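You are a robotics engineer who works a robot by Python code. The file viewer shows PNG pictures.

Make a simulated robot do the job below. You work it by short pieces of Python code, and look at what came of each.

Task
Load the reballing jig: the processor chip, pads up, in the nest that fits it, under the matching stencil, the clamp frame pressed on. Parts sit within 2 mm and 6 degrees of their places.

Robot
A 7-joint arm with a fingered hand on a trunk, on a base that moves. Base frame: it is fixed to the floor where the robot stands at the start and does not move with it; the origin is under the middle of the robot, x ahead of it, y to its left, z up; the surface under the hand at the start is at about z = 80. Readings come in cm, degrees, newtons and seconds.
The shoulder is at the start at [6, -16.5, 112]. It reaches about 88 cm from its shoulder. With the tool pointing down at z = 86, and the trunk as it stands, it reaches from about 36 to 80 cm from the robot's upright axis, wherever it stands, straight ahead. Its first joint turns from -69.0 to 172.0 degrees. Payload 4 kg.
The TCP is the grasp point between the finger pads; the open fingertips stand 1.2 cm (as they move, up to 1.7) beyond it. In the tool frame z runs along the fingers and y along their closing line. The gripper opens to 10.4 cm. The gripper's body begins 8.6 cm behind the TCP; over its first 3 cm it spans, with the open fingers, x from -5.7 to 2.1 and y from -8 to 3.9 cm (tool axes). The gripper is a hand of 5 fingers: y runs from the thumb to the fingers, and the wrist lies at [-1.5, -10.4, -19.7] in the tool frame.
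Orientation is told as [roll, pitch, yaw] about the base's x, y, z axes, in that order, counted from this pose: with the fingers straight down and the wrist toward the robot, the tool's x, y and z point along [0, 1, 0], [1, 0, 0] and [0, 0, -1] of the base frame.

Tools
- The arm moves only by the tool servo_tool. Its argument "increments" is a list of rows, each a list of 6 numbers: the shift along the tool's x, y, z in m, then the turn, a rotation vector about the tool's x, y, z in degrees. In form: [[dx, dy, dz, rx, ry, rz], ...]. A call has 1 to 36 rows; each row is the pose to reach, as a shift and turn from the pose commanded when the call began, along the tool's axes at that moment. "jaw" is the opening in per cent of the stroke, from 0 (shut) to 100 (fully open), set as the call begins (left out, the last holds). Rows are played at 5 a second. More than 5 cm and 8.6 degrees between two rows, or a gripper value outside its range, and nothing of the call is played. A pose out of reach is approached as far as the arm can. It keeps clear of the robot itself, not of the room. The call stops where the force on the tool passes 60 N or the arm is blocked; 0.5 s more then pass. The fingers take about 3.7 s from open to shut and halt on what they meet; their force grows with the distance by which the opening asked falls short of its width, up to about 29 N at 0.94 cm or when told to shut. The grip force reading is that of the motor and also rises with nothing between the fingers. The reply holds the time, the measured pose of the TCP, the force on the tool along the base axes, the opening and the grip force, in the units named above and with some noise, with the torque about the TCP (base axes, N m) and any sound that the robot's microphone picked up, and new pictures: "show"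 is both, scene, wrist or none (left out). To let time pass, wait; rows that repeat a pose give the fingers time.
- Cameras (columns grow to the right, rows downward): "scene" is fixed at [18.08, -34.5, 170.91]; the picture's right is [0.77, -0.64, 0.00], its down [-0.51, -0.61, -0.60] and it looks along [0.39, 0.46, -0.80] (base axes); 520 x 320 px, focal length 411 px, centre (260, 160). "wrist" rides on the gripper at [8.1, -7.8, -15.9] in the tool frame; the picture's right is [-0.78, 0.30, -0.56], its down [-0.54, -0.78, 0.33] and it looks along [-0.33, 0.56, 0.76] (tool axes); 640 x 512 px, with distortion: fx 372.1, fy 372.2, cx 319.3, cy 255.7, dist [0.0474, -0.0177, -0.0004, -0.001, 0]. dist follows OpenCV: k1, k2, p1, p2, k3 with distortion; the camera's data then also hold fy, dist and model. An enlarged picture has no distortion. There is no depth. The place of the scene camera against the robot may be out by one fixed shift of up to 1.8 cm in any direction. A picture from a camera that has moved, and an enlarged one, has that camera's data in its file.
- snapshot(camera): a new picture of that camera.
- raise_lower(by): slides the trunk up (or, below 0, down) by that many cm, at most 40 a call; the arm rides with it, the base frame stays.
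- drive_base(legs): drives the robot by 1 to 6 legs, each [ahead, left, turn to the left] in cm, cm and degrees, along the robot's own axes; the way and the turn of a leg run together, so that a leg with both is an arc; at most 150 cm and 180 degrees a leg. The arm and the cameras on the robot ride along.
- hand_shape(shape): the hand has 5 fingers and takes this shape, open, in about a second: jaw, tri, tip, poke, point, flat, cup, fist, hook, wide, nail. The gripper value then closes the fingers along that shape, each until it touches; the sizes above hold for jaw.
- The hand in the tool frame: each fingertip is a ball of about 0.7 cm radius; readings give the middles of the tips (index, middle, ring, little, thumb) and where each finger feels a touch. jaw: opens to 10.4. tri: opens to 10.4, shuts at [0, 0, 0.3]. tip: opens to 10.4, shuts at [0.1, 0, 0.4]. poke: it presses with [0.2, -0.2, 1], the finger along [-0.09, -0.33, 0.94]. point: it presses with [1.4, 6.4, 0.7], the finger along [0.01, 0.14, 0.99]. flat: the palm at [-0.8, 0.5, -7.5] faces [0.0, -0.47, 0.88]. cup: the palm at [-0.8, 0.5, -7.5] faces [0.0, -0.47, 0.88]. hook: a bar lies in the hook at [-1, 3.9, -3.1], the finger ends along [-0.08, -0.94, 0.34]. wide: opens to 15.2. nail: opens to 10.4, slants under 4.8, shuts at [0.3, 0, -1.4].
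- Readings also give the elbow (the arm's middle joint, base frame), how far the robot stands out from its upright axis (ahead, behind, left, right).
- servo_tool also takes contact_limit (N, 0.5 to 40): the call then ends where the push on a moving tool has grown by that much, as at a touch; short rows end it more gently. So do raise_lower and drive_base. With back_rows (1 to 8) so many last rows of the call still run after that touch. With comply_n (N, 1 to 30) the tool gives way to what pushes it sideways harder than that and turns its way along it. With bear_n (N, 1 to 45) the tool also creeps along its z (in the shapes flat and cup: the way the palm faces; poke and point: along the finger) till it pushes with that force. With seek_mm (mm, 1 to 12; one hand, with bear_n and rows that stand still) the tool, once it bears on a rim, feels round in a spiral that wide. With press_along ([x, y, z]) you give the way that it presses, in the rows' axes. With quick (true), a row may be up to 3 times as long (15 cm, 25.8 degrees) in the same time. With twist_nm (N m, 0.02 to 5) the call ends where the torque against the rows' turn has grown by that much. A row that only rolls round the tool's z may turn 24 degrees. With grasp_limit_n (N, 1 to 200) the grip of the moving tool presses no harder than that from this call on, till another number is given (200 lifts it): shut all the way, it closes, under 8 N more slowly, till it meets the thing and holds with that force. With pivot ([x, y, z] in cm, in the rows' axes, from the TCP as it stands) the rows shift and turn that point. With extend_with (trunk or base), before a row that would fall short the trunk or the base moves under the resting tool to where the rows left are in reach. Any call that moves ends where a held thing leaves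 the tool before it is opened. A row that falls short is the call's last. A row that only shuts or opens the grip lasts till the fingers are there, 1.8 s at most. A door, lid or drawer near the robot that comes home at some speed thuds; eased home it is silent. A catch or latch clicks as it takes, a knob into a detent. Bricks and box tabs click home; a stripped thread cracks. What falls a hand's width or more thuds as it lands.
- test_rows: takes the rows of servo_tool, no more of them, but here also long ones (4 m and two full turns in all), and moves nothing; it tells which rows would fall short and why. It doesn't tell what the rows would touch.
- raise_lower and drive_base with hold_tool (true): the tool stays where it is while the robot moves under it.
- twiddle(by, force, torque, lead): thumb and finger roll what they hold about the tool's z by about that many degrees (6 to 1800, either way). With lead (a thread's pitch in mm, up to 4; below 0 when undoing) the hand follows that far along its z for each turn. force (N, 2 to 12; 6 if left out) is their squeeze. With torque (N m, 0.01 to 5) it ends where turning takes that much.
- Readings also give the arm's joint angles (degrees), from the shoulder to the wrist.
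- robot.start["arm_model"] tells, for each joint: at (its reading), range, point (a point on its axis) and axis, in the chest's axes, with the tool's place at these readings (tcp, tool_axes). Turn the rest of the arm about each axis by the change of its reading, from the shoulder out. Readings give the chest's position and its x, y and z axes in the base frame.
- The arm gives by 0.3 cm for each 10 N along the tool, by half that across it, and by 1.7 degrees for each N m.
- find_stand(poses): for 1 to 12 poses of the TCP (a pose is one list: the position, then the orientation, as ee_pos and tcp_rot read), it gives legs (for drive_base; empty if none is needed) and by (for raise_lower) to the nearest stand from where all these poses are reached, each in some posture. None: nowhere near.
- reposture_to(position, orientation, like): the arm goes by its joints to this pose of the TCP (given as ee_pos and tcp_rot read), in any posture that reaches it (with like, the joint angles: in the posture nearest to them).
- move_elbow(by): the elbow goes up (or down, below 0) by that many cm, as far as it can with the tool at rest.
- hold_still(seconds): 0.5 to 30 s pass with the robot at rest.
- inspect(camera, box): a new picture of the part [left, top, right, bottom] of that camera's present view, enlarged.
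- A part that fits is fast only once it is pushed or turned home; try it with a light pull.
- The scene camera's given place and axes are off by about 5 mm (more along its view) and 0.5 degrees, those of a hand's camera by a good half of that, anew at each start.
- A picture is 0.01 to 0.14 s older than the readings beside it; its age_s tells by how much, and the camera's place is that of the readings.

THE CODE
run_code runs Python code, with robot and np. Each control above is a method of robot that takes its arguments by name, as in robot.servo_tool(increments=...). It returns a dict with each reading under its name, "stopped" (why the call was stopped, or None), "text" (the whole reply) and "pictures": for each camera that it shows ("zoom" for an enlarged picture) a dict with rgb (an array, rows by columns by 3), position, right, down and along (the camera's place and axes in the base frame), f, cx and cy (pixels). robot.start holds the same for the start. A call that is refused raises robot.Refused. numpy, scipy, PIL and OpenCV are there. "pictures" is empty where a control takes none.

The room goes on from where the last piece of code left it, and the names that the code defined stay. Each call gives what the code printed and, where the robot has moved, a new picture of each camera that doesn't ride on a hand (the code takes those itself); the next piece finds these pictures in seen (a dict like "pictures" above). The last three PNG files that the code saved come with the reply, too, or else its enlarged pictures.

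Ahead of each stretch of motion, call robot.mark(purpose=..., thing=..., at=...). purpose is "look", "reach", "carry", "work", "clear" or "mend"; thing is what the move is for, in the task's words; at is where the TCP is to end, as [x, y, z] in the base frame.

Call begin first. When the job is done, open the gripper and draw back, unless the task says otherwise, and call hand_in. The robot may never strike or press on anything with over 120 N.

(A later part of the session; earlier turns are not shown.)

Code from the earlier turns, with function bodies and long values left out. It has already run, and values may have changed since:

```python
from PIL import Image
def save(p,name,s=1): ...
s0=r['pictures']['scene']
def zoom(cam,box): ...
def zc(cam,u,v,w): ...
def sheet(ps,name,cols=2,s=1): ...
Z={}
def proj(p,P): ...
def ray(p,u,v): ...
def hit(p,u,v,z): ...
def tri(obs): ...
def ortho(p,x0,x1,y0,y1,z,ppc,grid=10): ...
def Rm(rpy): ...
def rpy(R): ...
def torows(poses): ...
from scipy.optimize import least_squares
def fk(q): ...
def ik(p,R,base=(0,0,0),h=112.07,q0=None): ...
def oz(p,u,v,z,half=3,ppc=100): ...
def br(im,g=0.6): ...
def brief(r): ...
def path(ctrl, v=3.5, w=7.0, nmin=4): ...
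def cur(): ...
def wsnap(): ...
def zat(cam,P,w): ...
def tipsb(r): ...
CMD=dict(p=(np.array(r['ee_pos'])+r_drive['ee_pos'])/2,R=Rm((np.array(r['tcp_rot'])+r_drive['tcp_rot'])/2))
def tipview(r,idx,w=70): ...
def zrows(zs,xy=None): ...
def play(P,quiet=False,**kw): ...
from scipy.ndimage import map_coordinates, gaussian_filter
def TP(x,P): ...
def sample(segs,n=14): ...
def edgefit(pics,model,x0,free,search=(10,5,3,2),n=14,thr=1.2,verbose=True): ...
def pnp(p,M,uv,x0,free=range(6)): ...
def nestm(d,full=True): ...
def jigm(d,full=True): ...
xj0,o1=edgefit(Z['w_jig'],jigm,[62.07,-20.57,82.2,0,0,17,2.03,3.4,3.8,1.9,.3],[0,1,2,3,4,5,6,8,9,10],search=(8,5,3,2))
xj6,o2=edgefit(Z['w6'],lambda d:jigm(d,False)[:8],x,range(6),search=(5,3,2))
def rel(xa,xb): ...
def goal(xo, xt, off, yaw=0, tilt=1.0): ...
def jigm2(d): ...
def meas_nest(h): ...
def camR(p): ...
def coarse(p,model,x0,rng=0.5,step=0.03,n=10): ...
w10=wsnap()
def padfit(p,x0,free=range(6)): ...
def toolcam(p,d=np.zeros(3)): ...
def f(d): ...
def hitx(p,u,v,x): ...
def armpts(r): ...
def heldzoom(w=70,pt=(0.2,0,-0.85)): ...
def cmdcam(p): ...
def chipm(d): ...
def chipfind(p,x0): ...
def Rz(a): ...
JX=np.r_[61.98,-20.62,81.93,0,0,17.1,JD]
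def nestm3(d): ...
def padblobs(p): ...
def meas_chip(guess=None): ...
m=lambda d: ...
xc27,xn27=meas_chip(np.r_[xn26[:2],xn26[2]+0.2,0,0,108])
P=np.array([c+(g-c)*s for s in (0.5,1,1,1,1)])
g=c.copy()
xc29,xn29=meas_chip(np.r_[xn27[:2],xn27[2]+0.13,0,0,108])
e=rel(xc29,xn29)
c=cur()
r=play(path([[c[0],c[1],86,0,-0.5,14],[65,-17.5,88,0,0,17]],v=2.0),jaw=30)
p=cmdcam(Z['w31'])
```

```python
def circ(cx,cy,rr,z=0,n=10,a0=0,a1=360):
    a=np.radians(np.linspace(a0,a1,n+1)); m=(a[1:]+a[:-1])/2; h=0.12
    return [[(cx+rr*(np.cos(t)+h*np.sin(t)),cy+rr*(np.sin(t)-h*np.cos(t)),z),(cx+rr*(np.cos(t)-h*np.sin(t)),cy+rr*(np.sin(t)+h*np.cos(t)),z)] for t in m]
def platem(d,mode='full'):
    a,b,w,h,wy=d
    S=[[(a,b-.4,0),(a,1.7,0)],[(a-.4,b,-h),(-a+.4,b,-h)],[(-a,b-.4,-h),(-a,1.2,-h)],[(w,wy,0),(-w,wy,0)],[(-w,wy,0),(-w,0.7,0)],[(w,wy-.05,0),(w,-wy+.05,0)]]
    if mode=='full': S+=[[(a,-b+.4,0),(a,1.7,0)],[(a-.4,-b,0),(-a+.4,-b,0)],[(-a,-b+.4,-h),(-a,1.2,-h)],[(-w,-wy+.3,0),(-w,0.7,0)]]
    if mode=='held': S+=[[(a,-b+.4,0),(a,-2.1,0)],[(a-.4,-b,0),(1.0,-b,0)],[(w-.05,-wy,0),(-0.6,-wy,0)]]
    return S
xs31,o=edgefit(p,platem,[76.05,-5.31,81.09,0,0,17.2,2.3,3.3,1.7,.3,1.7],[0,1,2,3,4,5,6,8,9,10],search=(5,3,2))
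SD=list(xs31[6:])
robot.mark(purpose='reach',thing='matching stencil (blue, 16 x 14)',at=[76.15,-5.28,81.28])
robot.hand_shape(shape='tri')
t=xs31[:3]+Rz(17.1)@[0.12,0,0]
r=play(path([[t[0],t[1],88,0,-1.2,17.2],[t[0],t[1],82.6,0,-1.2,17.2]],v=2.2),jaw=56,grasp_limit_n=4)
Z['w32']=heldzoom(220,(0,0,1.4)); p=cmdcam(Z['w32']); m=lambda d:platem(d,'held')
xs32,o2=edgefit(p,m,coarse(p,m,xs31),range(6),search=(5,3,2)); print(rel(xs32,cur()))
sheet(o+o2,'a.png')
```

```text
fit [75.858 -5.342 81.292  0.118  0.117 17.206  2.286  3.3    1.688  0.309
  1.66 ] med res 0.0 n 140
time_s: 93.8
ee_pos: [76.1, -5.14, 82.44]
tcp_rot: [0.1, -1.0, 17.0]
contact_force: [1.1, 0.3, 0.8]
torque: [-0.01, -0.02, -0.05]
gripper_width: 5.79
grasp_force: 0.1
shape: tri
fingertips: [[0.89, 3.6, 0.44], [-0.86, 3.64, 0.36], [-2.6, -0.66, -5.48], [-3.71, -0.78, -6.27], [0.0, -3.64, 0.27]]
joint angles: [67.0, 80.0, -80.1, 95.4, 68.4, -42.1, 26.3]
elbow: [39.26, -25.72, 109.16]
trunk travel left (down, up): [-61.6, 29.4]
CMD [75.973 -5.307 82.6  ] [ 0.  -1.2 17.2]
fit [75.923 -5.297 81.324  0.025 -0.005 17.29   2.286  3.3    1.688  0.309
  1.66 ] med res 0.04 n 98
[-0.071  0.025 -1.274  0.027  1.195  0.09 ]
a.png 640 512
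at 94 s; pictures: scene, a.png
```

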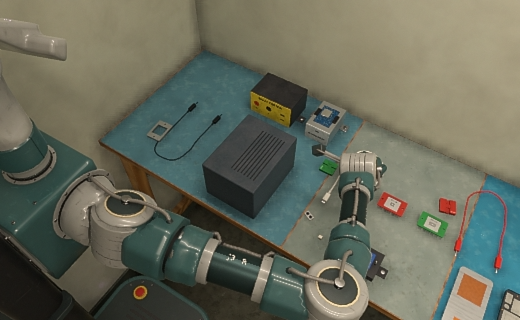

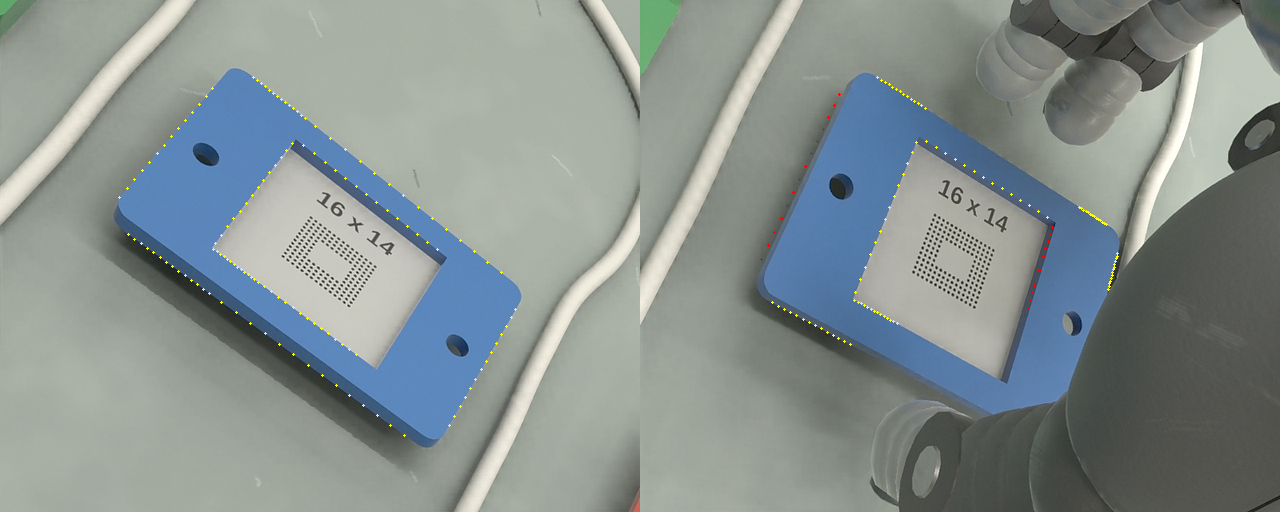

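```python
def plateh(d,mode='held',right=True):
    return platem(d[:5],mode)+circ(0,2.7,d[5],n=6)+(circ(0,-2.7,d[5],n=4,a0=-60,a1=180) if right else [])
x0=np.r_[xs32[:6],2.3,3.3,1.7,.3,1.7,.235]; 
x0=pnp(p,[(0,2.7,0),(0,-2.7,0),(1.7,1.7,0),(1.7,-1.7,0),(-1.7,1.7,0),(-1.7,-1.7,0)],[(841-640,186),(1072-640,323),(918-640,138),(1056-640,221),(853-640,301),(1008-640,383)],x0,[0,1,2,5]); print(x0)
xs32,o2=edgefit(p,plateh,x0,range(12),search=(5,3,2,2)); print(rel(xs32,cur())); SD=list(xs32[6:])
print(Z['w32']['position'],p['position'])
sheet(o2,'a.png',cols=1,s=1.5)
```

```text
[76.041 -5.373 81.141  0.025 -0.005 17.728  2.3    3.3    1.7    0.3
  1.7    0.235]
fit [76.044 -5.378 81.132 -0.103 -0.005 17.197  2.316  3.307  1.707  0.302
  1.699  0.233] med res 0.08 n 266
[ 0.016 -0.089 -1.469 -0.103  1.195 -0.003]
[65.96 -0.06 98.26] [65.718 -0.065 98.091]
a.png 960 768
at 94 s; pictures: a.png
```

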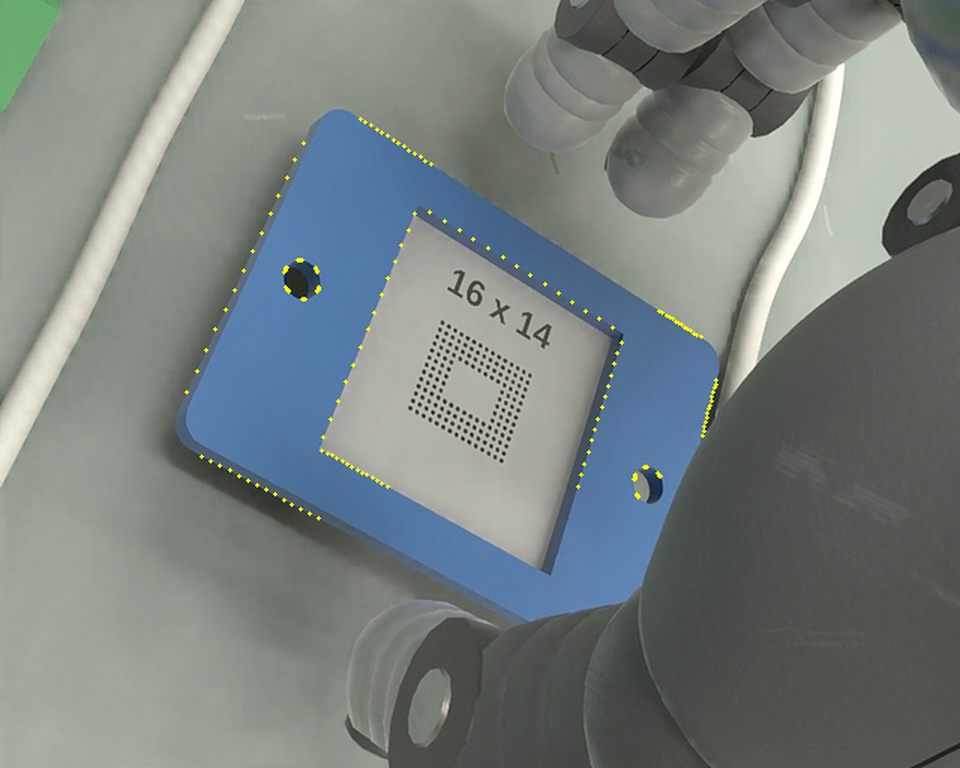

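```python
c=cur(); g=c.copy(); g[:3]+=Rz(17.2)@[0.2,-0.09,-1.29]
r=play(path([g],v=0.6),contact_limit=3,quiet=True); print(r['stopped'],r['ee_pos'])
r=play([cur()]*7,jaw=0,grasp_limit_n=4)
def meas_st(guess):
    p=cmdcam(heldzoom(220,(0,0,1.0)))
    m=lambda d:plateh(d,'held',False)
    xs,o=edgefit(p,m,coarse(p,m,guess),[0,1,2,5],search=(7,5),verbose=False)
    xs,o=edgefit(p,m,xs,range(6),search=(5,3,2,2)); print('in tool',rel(xs,cur())); return xs,o
xs33,o=meas_st(xs32); sheet(o,'a.png',cols=1,s=1.5)
```

```text
None [76.35, -5.21, 81.38]
time_s: 97.8
ee_pos: [76.32, -5.2, 81.36]
tcp_rot: [0.1, -1.1, 17.0]
contact_force: [0.1, -0.2, 0.5]
mean force: [-0.03, -0.13, 0.71]
torque: [0.0, -0.01, 0.0]
gripper_width: 4.16
grasp_force: 3.4
shape: tri
fingertips: [[0.93, 2.6, 0.37], [-0.95, 2.75, 0.36], [-2.49, -0.56, -6.23], [-3.76, -0.76, -6.78], [-0.07, -3.14, 0.3]]
touch: [[0.95, 2.06, 0.38], [-0.88, 2.05, 0.31], -, -, [0.0, -2.6, 0.23]]
joint angles: [69.3, 79.3, -84.7, 94.2, 68.0, -39.7, 27.0]
elbow: [39.38, -25.43, 109.4]
trunk travel left (down, up): [-61.6, 29.4]
CMD [76.19  -5.334 81.31 ] [ 0.  -1.2 17.2]
fit [75.987 -5.356 81.194 -0.345  1.297 17.482  2.316  3.307  1.707  0.302
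  1.699  0.233] med res 0.01 n 196
in tool [-0.203  0.039 -0.111 -0.339  2.497  0.282]
a.png 960 768
at 98 s; pictures: scene, a.png
```

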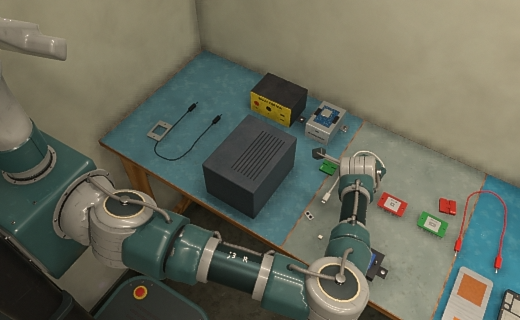

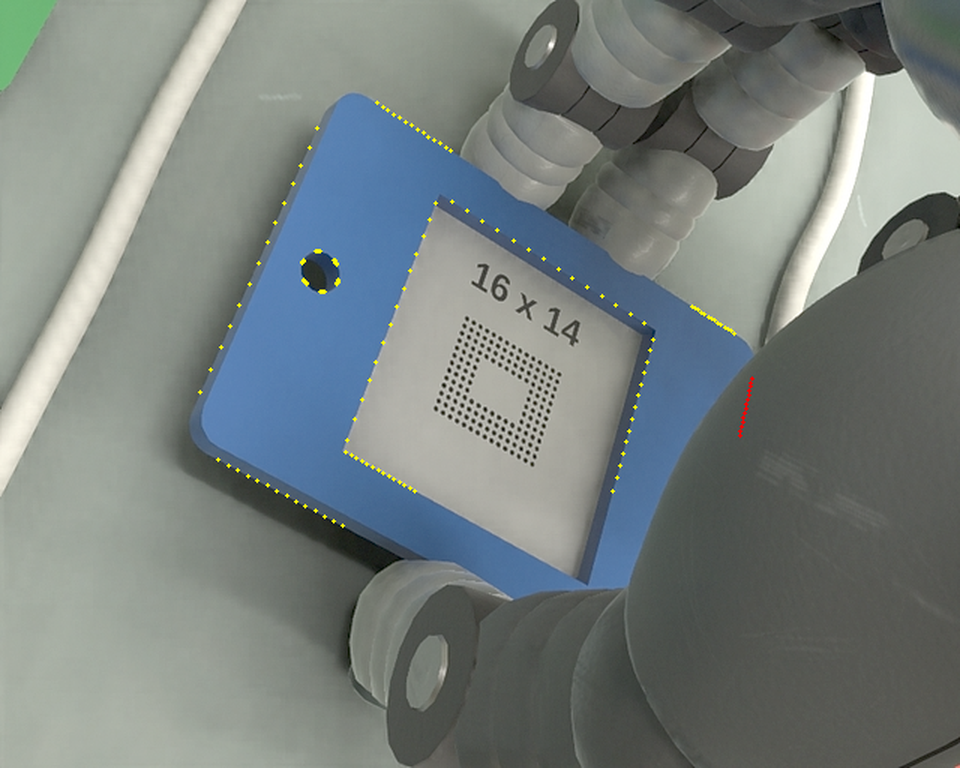

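```python
t=np.array([61.97,-20.64,0])-Rz(17)@[-0.2,0.04,0]
robot.mark(purpose='carry',thing='stencil, onto the jig pins over the chip',at=[t[0],t[1],83.0])
A=zrows(cur()[2]+np.array([0.25,0.8,1.7])); keep=dict(CMD); CMD['p']=A[-1,:3].copy(); c=cur()
B=path([[c[0],c[1],87.5,0,-1.5,17.2],[t[0],t[1],88.5,0,-2.4,16.9],[t[0],t[1],84.35,0,-2.4,16.9]],v=2.2); CMD.update(keep)
r=play(np.vstack([A,B]))
xs34,o=meas_st(np.r_[TP(cur(),[-0.2,0.04,-0.11]),0,0,17.1,SD])
def jigm3(d):
    b,c,e,h,dp=d
    return [[(c,e-.3,0),(c,2.6,0)],[(-c+.3,-e,0),(-2.8,-e,0)],[(-c+.3,e,-h),(-1.8,e,-h)],[(c-.3,e,-h),(2.0,e,-h)],[(-b,b-.05,0),(-b,0.6,0)]]
pa=cmdcam(zat('wrist',[61.5,-19.8,82.2],260))
xj34,o2=edgefit(pa,jigm3,coarse(pa,jigm3,JX,rng=.3),[0,1,2,5],search=(5,3,2),n=20); print('stencil in jig',rel(xs34,xj34))
sheet(o+o2+[br(zat('scene',[75.5,-5,81],60)['rgb'])],'a.png')
```

```text
time_s: 101.8
ee_pos: [62.23, -20.56, 84.44]
tcp_rot: [0.2, -2.2, 17.0]
contact_force: [0.5, -0.1, -0.9]
torque: [0.0, -0.01, 0.0]
gripper_width: 4.16
grasp_force: 3.8
shape: tri
fingertips: [[0.8, 2.6, 0.4], [-0.94, 2.6, 0.35], [-2.48, -0.44, -6.38], [-3.72, -0.78, -6.79], [-0.07, -3.14, 0.3]]
touch: [[0.8, 2.07, 0.32], [-0.88, 2.05, 0.25], -, -, [0.08, -2.51, 0.34]]
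joint angles: [70.7, 111.5, -92.2, 107.3, 93.9, -29.5, -4.7]
elbow: [22.36, -30.4, 115.62]
trunk travel left (down, up): [-61.6, 29.4]
CMD [ 62.173 -20.62   84.35 ] [-0.  -2.4 16.9]
fit [ 61.925 -20.654  84.204  -0.166  -1.366  16.688   2.316   3.307   1.707
   0.302   1.699   0.233] med res 0.09 n 196
in tool [-0.253  0.039 -0.136 -0.175  1.034 -0.212]
fit [ 62.191 -20.585  81.638   0.      0.     16.963   2.03    3.4     3.803
   1.838   0.   ] med res 0.03 n 84
stencil in jig [-0.275  0.012  2.566 -0.166 -1.366 -0.275]
a.png 640 512
at 102 s; pictures: scene, a.png
```

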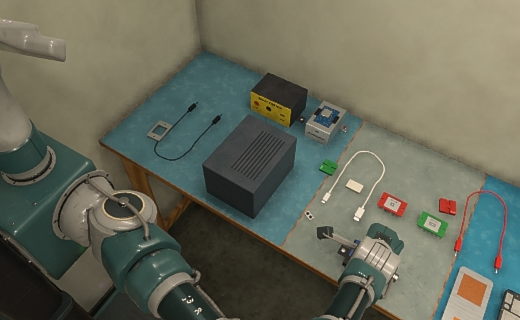

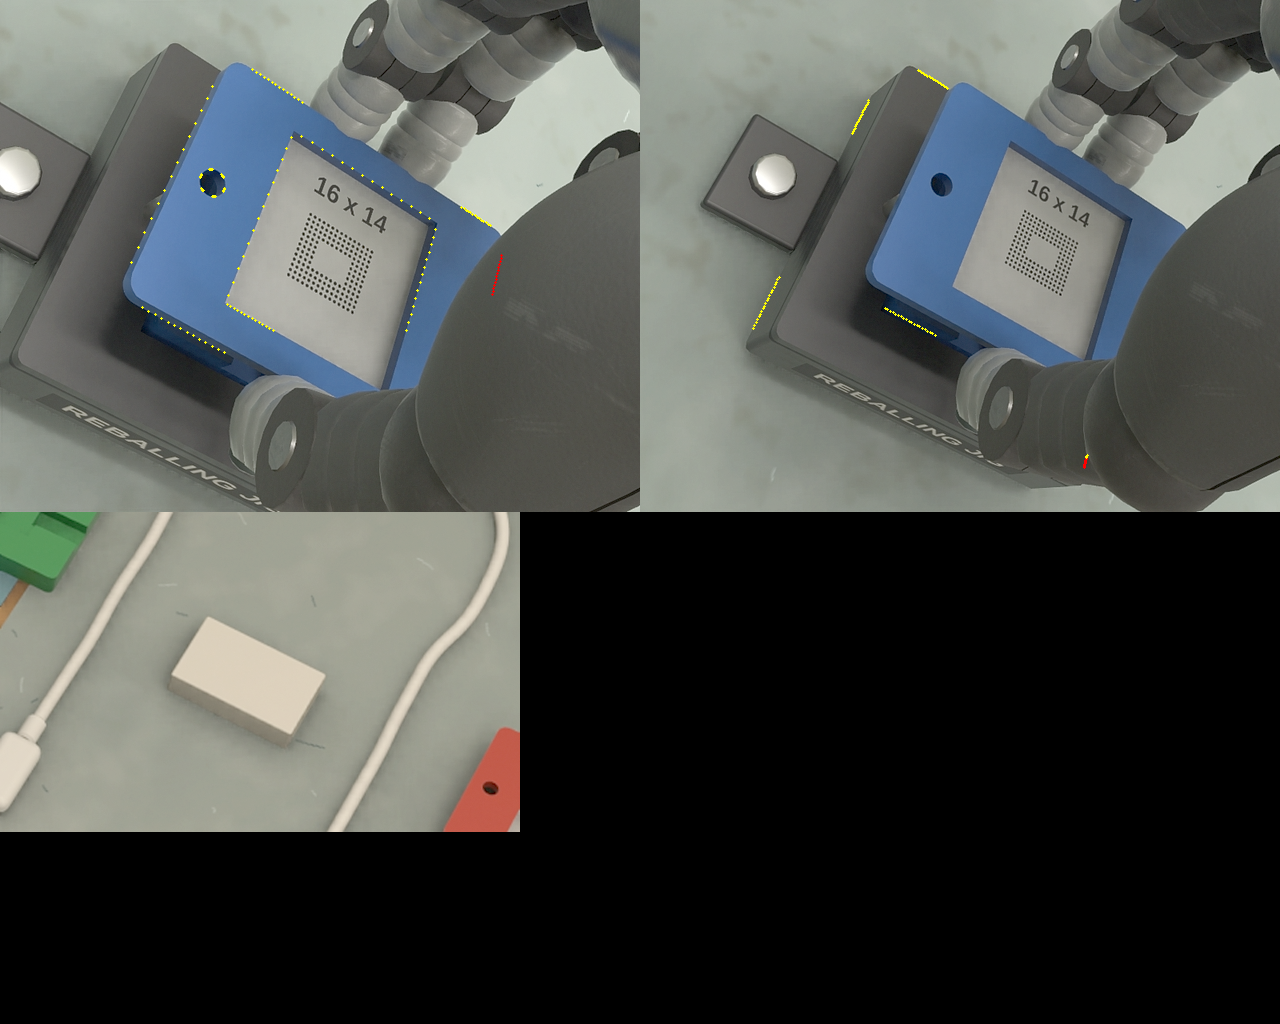

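```python
print([rel(np.r_[hit(Z['w_jig'],u,v-512,xj0[2]-1.6),0,0,0],xj0)[:3] for u,v in [(74,667),(169,690),(59,781),(156,799)]])
def earm(d):
    ex,ey,ez,ex2,ey2=d
    return [[(ex,4.1,ez),(ex,ey-.2,ez)],[(ex-.2,ey2,-1.9),(-ex+.2,ey2,-1.9)],[(-ex2,4.1,-1.9),(-ex2,ey-.2,-1.9)]]
xe,oe=edgefit(Z['w6'],earm,np.r_[xj6[:6],1.2,6.2,-1.6,1.2,6.2],[6,9,10],search=(6,4,2)); ED=xe[6:]
def jigm4(d):
    S=jigm3(d); return S[:1]+S[2:]+earm(ED)
for free in ([0,1,5],[0,1,2,5]):
    x0=JX.copy(); x0[2]=81.88
    xj34,o2=edgefit(pa,jigm4,coarse(pa,jigm4,x0,rng=.3),free,search=(5,3,2),n=20); print('stencil in jig',rel(xs34,xj34))
sheet(oe+o2,'a.png')
```

```text
[array([ 1.153,  5.983, -1.629]), array([ 1.177,  3.866, -1.62 ]), array([-1.23 ,  5.945, -1.619]), array([-1.15 ,  3.847, -1.611])]
fit [ 62.012 -20.661  82.221   0.185  -0.014  17.16    1.161   6.2    -1.6
   1.207   6.077] med res 0.1 n 32
fit [ 62.016 -20.583  81.88    0.      0.     16.972   2.03    3.4     3.803
   1.838   0.   ] med res 0.14 n 121
stencil in jig [-0.108 -0.041  2.324 -0.166 -1.366 -0.284]
fit [ 62.197 -20.626  81.742   0.      0.     18.161   2.03    3.4     3.803
   1.838   0.   ] med res 0.36 n 120
stencil in jig [-0.268  0.058  2.461 -0.166 -1.366 -1.473]
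a.png 640 512
at 102 s; pictures: a.png
```

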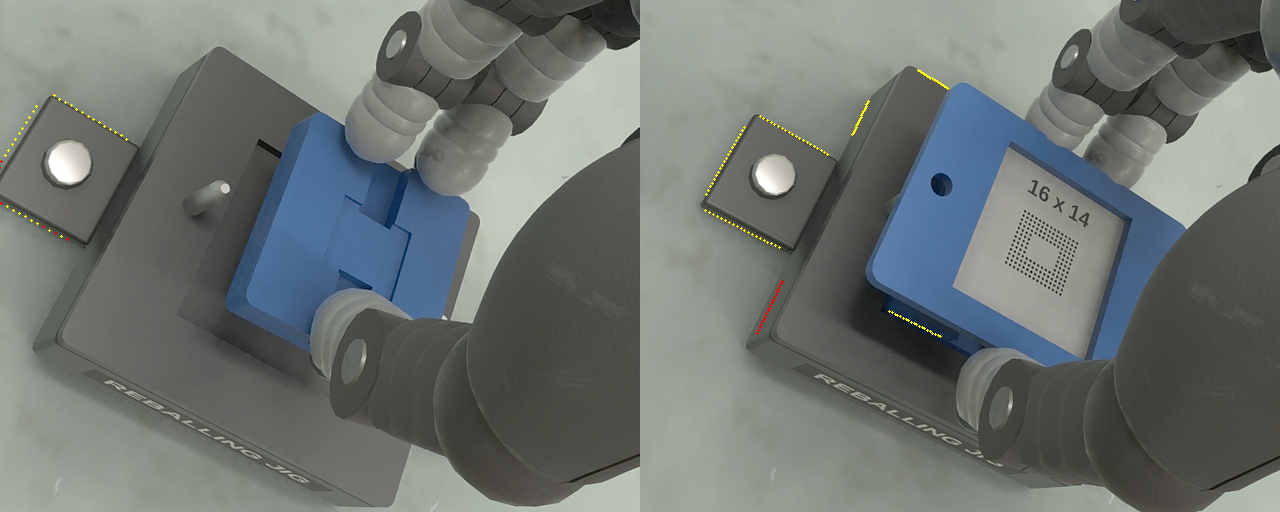

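```python
def grid3(xs,ys,zs): return np.stack(np.meshgrid(xs,ys,zs),-1).reshape(-1,3)
ar=lambda a,b,s=0.03: np.arange(a,b,s)
JP=[grid3(ar(-1.5,1.5),ar(3.9,5.8),[-1.6]),grid3(ar(2.9,3.8),ar(3.0,3.8),[0]),grid3(np.r_[ar(-3.5,-1.5),ar(1.6,3.5)],[3.8],ar(-2.2,0,.06)),grid3([-3.4],ar(-1.3,3.6,.02),ar(-1.9,0,.05))]
def hp(p,s):
    g=np.log(p['rgb'].astype(float).mean(2)+10); return gaussian_filter(g,s)-gaussian_filter(g,s*3)
def samp(im,uv): return map_coordinates(im,[uv[:,1]-.5,uv[:,0]-.5],order=1,mode='nearest')
def jigalign(p,x0,free=(0,1,2,5)):
    x=np.array(x0,float); free=list(free); k=p['f']/Z['w6']['f']
    nz=lambda v:(v-v.mean())/v.std()
    for s in (3,1.5,1):
        A=hp(Z['w6'],s); B=hp(p,s*k); ref=[nz(samp(A,proj(Z['w6'],TP(xj6,P)))) for P in JP]
        fr=free if s<3 else [0,1]
        xb=x.copy()
        def f(v):
            y=xb.copy(); y[fr]+=v; return np.concatenate([nz(samp(B,proj(p,TP(y,P))))-q for P,q in zip(JP,ref)])
        def jac(v): return np.stack([(f(v+e)-f(v-e))/(2*e.sum()) for e in np.diag([0.005 if i<3 else 0.05 for i in fr])],1)
        sol=least_squares(f,np.zeros(len(fr)),jac,loss='soft_l1',f_scale=0.5); x[fr]+=sol.x
    print('jig',x[:6],'rms',np.sqrt(np.mean(sol.fun**2)).round(2)); return x
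for free in ((0,1,2,5),range(6)):
    xj34=jigalign(pa,JX,free); print(rel(xs34,xj34))
```

```text
jig [ 62.005 -20.581  81.896   0.      0.     16.955] rms 0.28
[-0.099 -0.047  2.308 -0.166 -1.366 -0.267]
jig [ 62.006 -20.582  81.894  -0.076  -0.287  17.005] rms 0.26
[-0.087 -0.049  2.31  -0.092 -1.078 -0.318]
at 102 s; pictures: none, as the robot has not moved
```

```python
xj34=jigalign(pa,JX)
g=goal(xs34,xj34,[-0.01,0,2.05]); print(g); c=cur()
P=np.array([c+(g-c)*s for s in (0.5,1,1,1,1,1,1,1,1,1)]); P[:,2]-=np.array([0,0,0.08,0.2,0.35,0.5,0.68,0.85,0.97,1.03])
r=play(P,contact_limit=2.0)
xs35,o=meas_st(np.r_[TP(cur(),[-0.25,0.04,-0.13]),0,0,17.0,SD])
pa=cmdcam(zat('wrist',[61.5,-19.8,82.2],260)); xj35=jigalign(pa,xj34); print(rel(xs35,xj35))
sheet(o+[br(pa['rgb'])],'a.png')
```

```text
jig [ 62.005 -20.581  81.896   0.      0.     16.955] rms 0.28
[ 62.247 -20.547  84.086   0.171  -1.034  17.164]
time_s: 104.2
ee_pos: [62.33, -20.57, 83.35]
tcp_rot: [0.1, -1.1, 17.0]
contact_force: [0.5, -1.0, 1.1]
torque: [0.02, 0.05, 0.02]
gripper_width: 4.04
grasp_force: 4.3
shape: tri
fingertips: [[0.8, 2.6, 0.4], [-0.94, 2.6, 0.35], [-2.48, -0.44, -6.38], [-3.72, -0.78, -6.79], [-0.09, -3.07, 0.29]]
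touch: [[0.8, 1.99, 0.29], [-0.94, 2.14, 0.36], -, -, [0.01, -2.78, 0.52]]
joint angles: [69.8, 110.2, -92.6, 106.6, 92.8, -29.1, -3.5]
elbow: [23.14, -30.48, 115.67]
trunk travel left (down, up): [-61.6, 29.4]
stopped in row 9: the force on the tool changed by as much as was asked; the commanded pose now lies on the row's line, as far along as the tool got
CMD [ 62.247 -20.547  83.35 ] [ 0.171 -1.034 17.164]
fit [ 61.999 -20.617  83.196  -0.487  -0.871  17.453   2.316   3.307   1.707
   0.302   1.699   0.233] med res 0.11 n 181
in tool [-0.26   0.006 -0.15  -0.653  0.164  0.288]
jig [ 61.953 -20.623  81.983   0.      0.     17.225] rms 0.36
[ 0.046 -0.009  1.213 -0.487 -0.871  0.228]
a.png 640 512
at 104 s; pictures: scene, a.png
```

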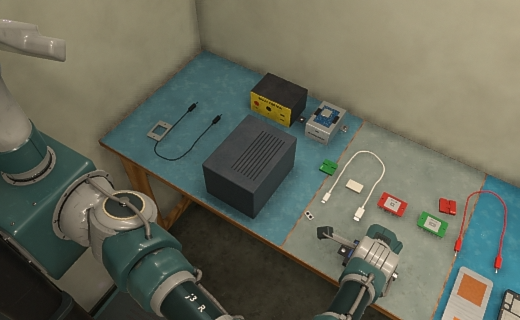

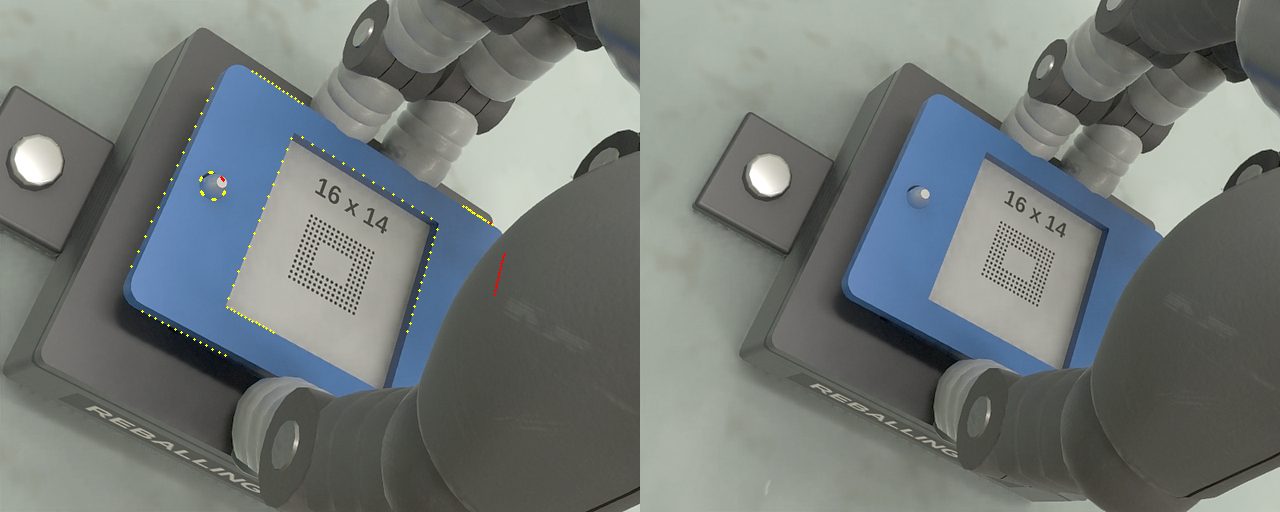

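```python
robot.mark(purpose='clear',thing='stencil',at=[62,-20.5,90])
c=cur(); g=c.copy(); g[:3]+=Rz(17)@[-0.05,0,0]
r=play([g]*4,jaw=56)
xs36,o=meas_st(np.r_[xj35[:2],xj35[2]+0.85,0,0,17.2,SD])
pa=cmdcam(zat('wrist',[61.5,-19.8,82.2],260)); xj36=jigalign(pa,xj35); print(rel(xs36,xj36))
Z['s36_frame']=zc('scene',160,130,48)
sheet(o+[br(pa['rgb']),br(Z['s36_frame']['rgb']),br(Z['s_frame2']['rgb'])],'a.png')
```

```text
time_s: 106.0
ee_pos: [62.32, -20.54, 83.31]
tcp_rot: [0.1, -1.1, 17.0]
contact_force: [-1.2, -0.3, 0.0]
mean force: [0.1, -0.43, 0.01]
torque: [0.02, 0.0, -0.03]
gripper_width: 5.97
grasp_force: 0.1
shape: tri
fingertips: [[0.78, 3.59, 0.47], [-0.85, 3.57, 0.39], [-2.57, -0.72, -5.64], [-3.54, -0.85, -6.21], [-0.02, -3.67, 0.28]]
joint angles: [69.7, 110.1, -92.7, 106.6, 92.7, -29.1, -3.4]
elbow: [23.14, -30.48, 115.67]
trunk travel left (down, up): [-61.6, 29.4]
CMD [ 62.199 -20.562  83.35 ] [ 0.171 -1.034 17.164]
fit [ 61.966 -20.667  82.799  -0.045   0.251  17.016   2.316   3.307   1.707
   0.302   1.699   0.233] med res 0.1 n 171
in tool [-0.264 -0.033 -0.546 -0.219  1.285 -0.152]
jig [ 61.924 -20.685  82.024   0.      0.     17.197] rms 0.54
[ 0.045  0.005  0.775 -0.045  0.251 -0.18 ]
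a.png 640 512
at 106 s; pictures: scene, a.png
```

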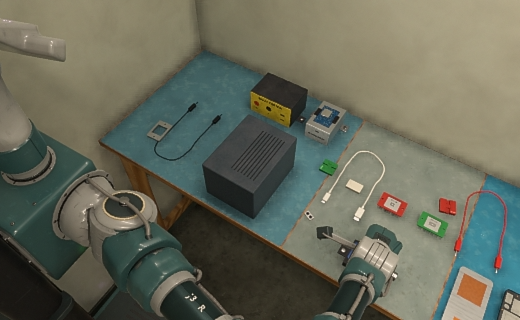

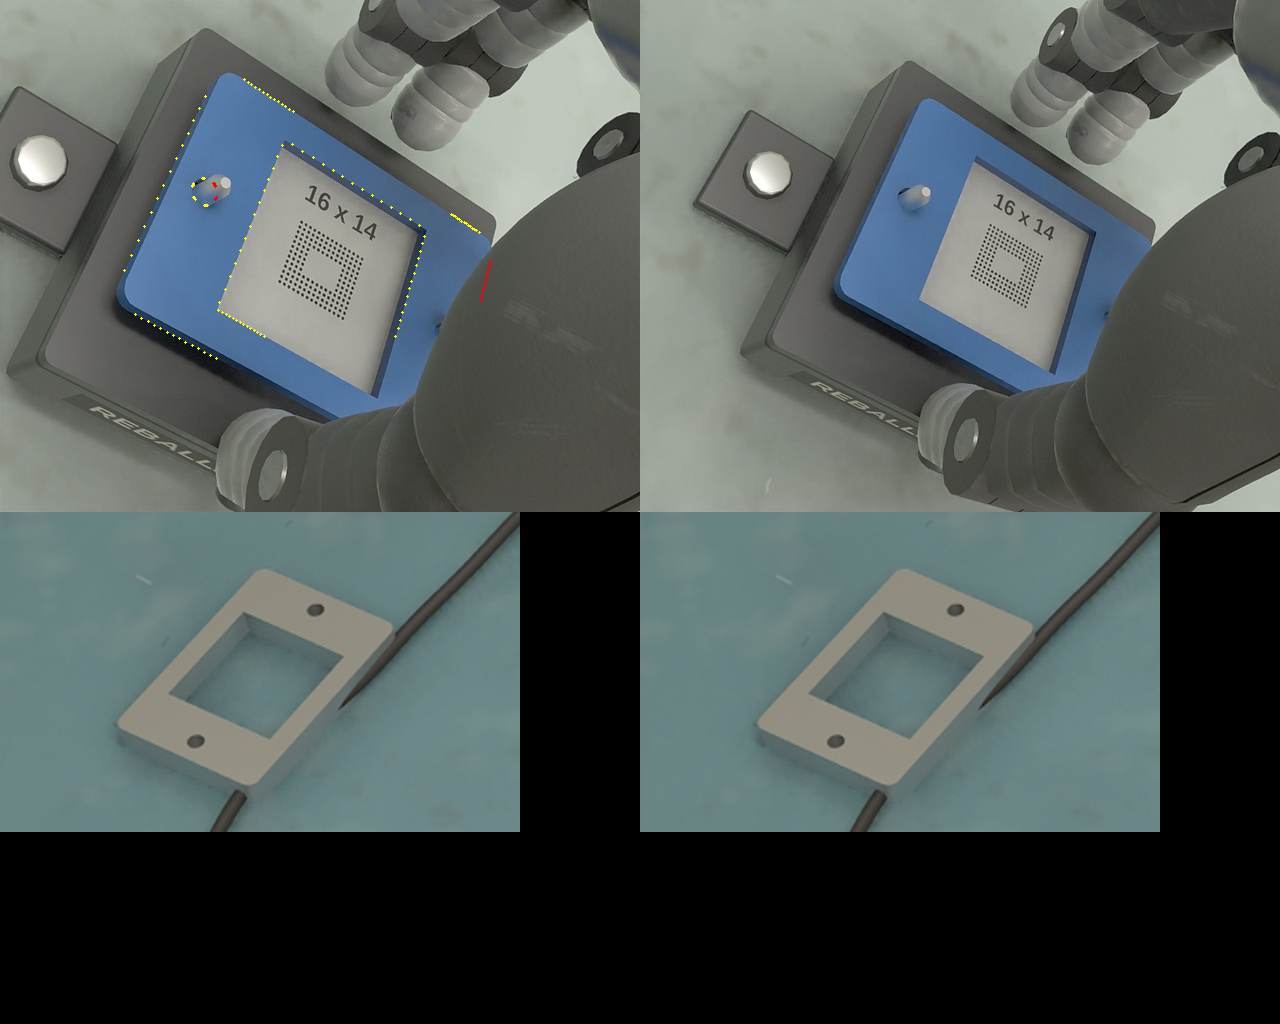

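```python
sp=dict(Z['s36_frame']); sp['position']=sp['position']+[0.6,-0.2,0.1]
M=[(0,-2.7,0),(0,2.7,0),(1.7,-1.7,0),(-1.7,-1.7,0),(-1.7,1.7,0),(1.7,1.7,0)]; UV=[(316,97),(196,229),(244,100),(344,144),(270,227),(168,182)]
xf=pnp(sp,M,UV,[46,45,80.8,0,0,107]); print(xf,(proj(sp,TP(xf,M))-UV).round(1).ravel())
wp=dict(Z['w10_frame']); wp['position']=np.array([62.65,19.86,110.62])
M2=[(0,-2.7,0),(-1.7,-1.7,0),(1.7,-1.7,0),(1.7,1.7,0)]; UV2=[(306,379),(223,261),(407,327),(432,59)]
xf2=pnp(wp,M2,UV2,xf); print(xf2,(proj(wp,TP(xf2,M2))-UV2).round(1).ravel())
for a,b in [(0,0),(3,1),(2,2),(5,3)]: print(tri([(sp,*UV[a]),(wp,*UV2[b])]))
print('lead',[rel(np.r_[hit(sp,u,v,80.17),0,0,0],xf2)[:3] for u,v in [(218,318),(238,283),(352,185),(400,130),(510,10)]])
# wall
print('left bench edge',hit(s0,100,142,80),hit(s0,204,51,80), 'w10',hit(w10,711/1.5,660/1.5,80),hit(w10,707/1.5,760/1.5,80))
P=path([[62,-20.5,99,0,0,20],[56,0,101,0,0,55],[47,38,101,0,0,100],[46,44.5,96,0,4,107],[46,44.5,84,0,4,107]],w=7); print(len(P)); print(P[::3].round(1))
print(robot.test_rows(increments=torows([(q[:3],Rm(q[3:])) for q in list(P)+[np.array([46,44.5,81,0,4,107])]]))['text'])
```

```text
[ 47.104  44.523  80.778  -0.014   0.103 111.644] [-0.3  0.6  0.1  0.2 -0.1 -0.3  0.5 -0.5 -0.4  0.   0.2 -0.1]
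[ 46.783  44.129  80.74   -0.094   0.349 111.462] [ 0.7  0.3 -0.3 -0.2 -0.5 -0.3  0.2  0.1]
(array([49.452, 44.93 , 81.206]), [0.1621034333278018, 0.1621034333277865])
(array([49.131, 43.017, 81.188]), [0.14173708954670294, 0.1417370895466873])
(array([47.897, 46.175, 81.149]), [0.14840934030367736, 0.14840934030366926])
(array([44.759, 44.945, 81.133]), [0.15279572130307312, 0.15279572130308103])
lead [array([-1.753,  4.127, -0.574]), array([-1.485,  2.894, -0.575]), array([-2.108, -1.399, -0.585]), array([-2.08 , -3.665, -0.589]), array([-2.148, -8.843, -0.598])]
left bench edge [31.251 52.468 80.   ] [77.765 66.73  80.   ] w10 [37.905 54.893 80.   ] [44.292 56.924 80.   ]
29
[[ 62.2 -20.6  83.9   0.2  -1.   17.3]
 [ 61.8 -19.5  92.    0.1  -0.5  20.5]
 [ 59.8 -13.   99.4   0.   -0.   32.8]
 [ 57.   -3.  100.5   0.    0.   48.9]
 [ 54.4   7.1 100.9   0.    0.   62.8]
 [ 51.9  17.3 101.    0.    0.   75.5]
 [ 49.5  27.5 100.8   0.    0.1  87.5]
 [ 47.2  37.6  99.8   0.    0.9  99.4]
 [ 46.1  43.9  92.7   0.    3.6 106.3]
 [ 46.   44.5  84.6   0.    4.  107. ]]
every row is in reach
fingertips at the last pose, as now bent (base frame): [[44.3, 47.7, 80.4], [45.9, 48.2, 80.4], [48.6, 45.0, 86.7], [49.6, 45.3, 87.3], [47.2, 41.0, 81.0]]
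at 106 s; pictures: scene
```

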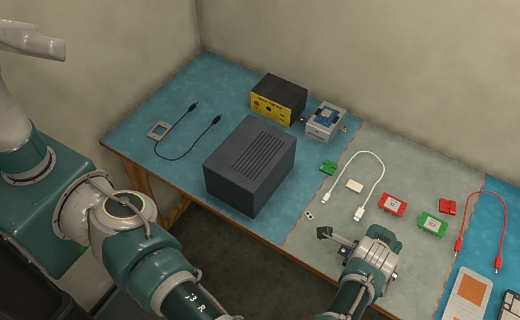

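```python
robot.mark(purpose='reach',thing='clamp frame',at=[46.8,44.4,81.15])
P=path([[62.2,-20.5,99,0,-1,20],[56,0,101,0,-1,57],[47.8,38,101,0,-1,104],[46.8,44.4,96,0,-1,111.5],[46.8,44.4,84,0,-1,111.5]],w=7)
r=play(P,jaw=58); print(armpts(r))
Z['w37']=zat('wrist',[46.85,44.2,80.5],190); p=cmdcam(Z['w37'])
sheet([br(Z['w37']['rgb']),wsnap(),br(ortho(p,42,52,39,49,80.78,60,grid=1))],'a.png')
```

```text
time_s: 112.3
ee_pos: [46.89, 44.56, 84.1]
tcp_rot: [0.3, -1.2, 111.2]
contact_force: [0.5, 0.4, 0.3]
torque: [0.0, -0.02, -0.02]
gripper_width: 6.15
grasp_force: 0.1
shape: tri
fingertips: [[0.82, 3.7, 0.37], [-0.9, 3.69, 0.34], [-2.57, -0.72, -5.64], [-3.54, -0.85, -6.21], [0.05, -3.83, 0.27]]
joint angles: [69.9, 21.7, -80.5, 101.5, 82.8, -58.7, -17.3]
elbow: [53.47, 3.32, 101.35]
trunk travel left (down, up): [-61.6, 29.4]
CMD [46.8 44.4 84. ] [  0.   -1.  111.5]
[[ 18.989  10.122 112.122]
 [ 21.264   3.502 112.133]
 [ 30.906   2.82  108.875]
 [ 53.57    3.228 101.332]
 [ 54.326  13.633 101.649]
 [ 51.916  35.169 103.64 ]
 [ 50.683  38.321  99.302]]
a.png 640 600
at 112 s; pictures: scene, a.png
```

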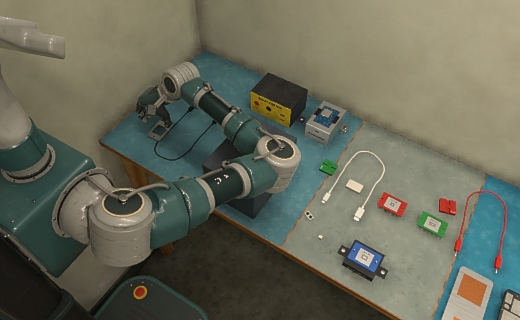

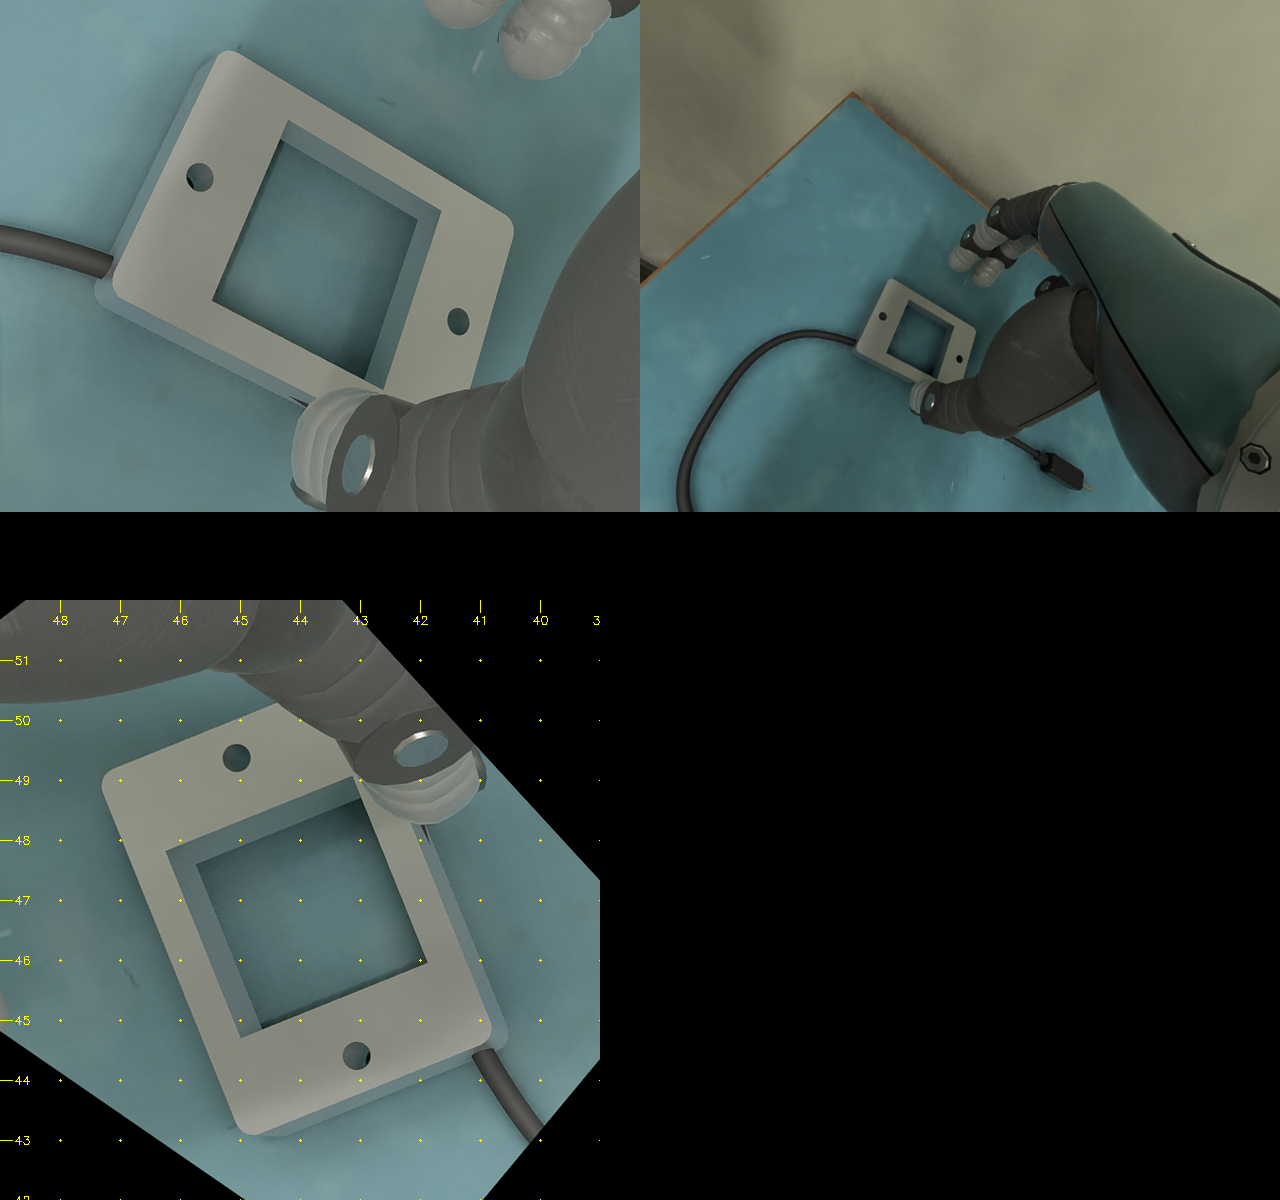

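```python
r=robot.move_elbow(by=5); print(r['ee_pos'],r['tcp_rot'],r['elbow'],r['joint angles'],r['stopped'])
Z['w38']=zat('wrist',[46.85,44.2,80.5],190); p=cmdcam(Z['w38'])
x0=np.r_[46.9,44.06,80.7,0,0,111.8,2.31,3.3,1.7,.78,1.7,.233]
xf38,o=edgefit(p,plateh,coarse(p,plateh,x0),[0,1,2,5,9],search=(6,4),verbose=False)
xf38,o=edgefit(p,plateh,xf38,range(12),search=(4,3,2,2)); print(rel(xf38,cur())); FD=list(xf38[6:])
sheet(o,'a.png',cols=1,s=1.5)
```

```text
[46.74, 44.56, 84.23] [0.2, -1.1, 111.2] [55.23, 3.32, 107.06] [81.3, 22.2, -93.7, 101.6, 90.8, -47.9, -16.4] None
fit [ 46.907  44.135  80.521  -0.054   0.145 111.92    2.308   3.306   1.7
   0.803   1.697   0.235] med res 0.01 n 265
[-0.347 -0.002 -3.474 -0.047  1.145  0.42 ]
a.png 960 768
at 113 s; pictures: scene, a.png
```

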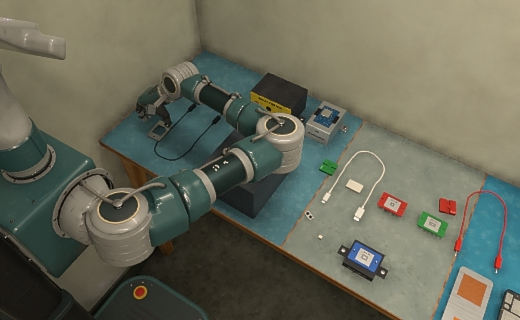

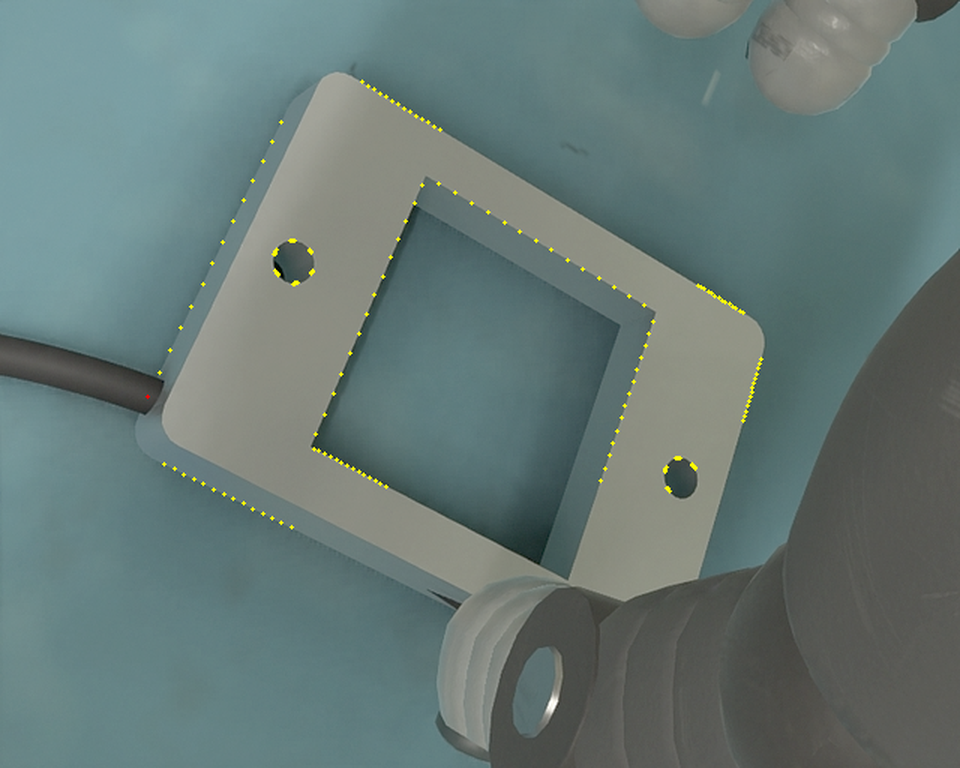

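```python
g=np.r_[xf38[:3]+Rz(111.9)@[0.22,0,0],0,-0.7,111.9]; g[2]=81.3
P=np.vstack([path([g],v=0.5)[:-1],np.tile(g,(9,1))]); P[-9:,2]=[81.3,81.18,81.1,81.03,80.96,80.89,80.82,80.75,80.68]
r=play(P,contact_limit=2.0,jaw=54)
zc_=r['ee_pos'][2]; CMD['p']=np.r_[g[:2],zc_]; CMD['R']=Rm(g[3:])
r=play([cur()]*8,jaw=0,grasp_limit_n=4,bear_n=2)
xf39,o=meas_st(np.r_[xf38[:2],CMD['p'][2]-0.35,xf38[3:]]); sheet(o,'a.png',cols=1,s=1.5)
```

```text
time_s: 116.6
ee_pos: [46.94, 44.56, 81.35]
tcp_rot: [0.1, -0.8, 111.7]
contact_force: [0.7, -0.3, 0.0]
torque: [-0.01, -0.02, -0.03]
gripper_width: 5.58
grasp_force: 0.0
shape: tri
fingertips: [[0.87, 3.53, 0.43], [-0.9, 3.57, 0.37], [-2.57, -0.72, -5.64], [-3.7, -0.8, -6.21], [0.04, -3.64, 0.24]]
joint angles: [78.3, 21.7, -94.9, 99.8, 88.9, -46.5, -18.4]
elbow: [54.86, 3.6, 105.42]
trunk travel left (down, up): [-61.5, 29.5]
stopped in row 14: the force on the tool changed by as much as was asked; the commanded pose now lies on the row's line, as far along as the tool got
CMD [46.824 44.34  81.354] [  0.     -0.708 111.889]
time_s: 119.5
ee_pos: [46.96, 44.54, 81.37]
tcp_rot: [0.1, -0.8, 111.7]
contact_force: [-0.7, -0.2, 1.1]
mean force: [0.74, 0.64, 2.34]
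torque: [-0.05, 0.0, 0.0]
gripper_width: 4.12
grasp_force: 4.4
shape: tri
fingertips: [[0.86, 2.73, 0.38], [-0.93, 2.66, 0.36], [-2.54, -0.61, -6.18], [-3.7, -0.78, -6.77], [0.01, -2.96, 0.29]]
touch: [[0.93, 2.08, 0.54], [-0.94, 2.1, 0.47], -, -, [-0.01, -2.61, 0.53]]
joint angles: [78.4, 21.7, -94.8, 99.8, 88.9, -46.6, -18.5]
elbow: [54.86, 3.6, 105.42]
trunk travel left (down, up): [-61.5, 29.5]
CMD [46.825 44.339 81.32 ] [  0.   -0.7 111.9]
fit [ 46.829  44.171  80.752  -0.054   0.017 111.997   2.308   3.306   1.7
   0.803   1.697   0.235] med res 0.09 n 195
in tool [-0.164  0.059 -0.566 -0.053  0.717  0.097]
a.png 960 768
at 120 s; pictures: scene, a.png
```

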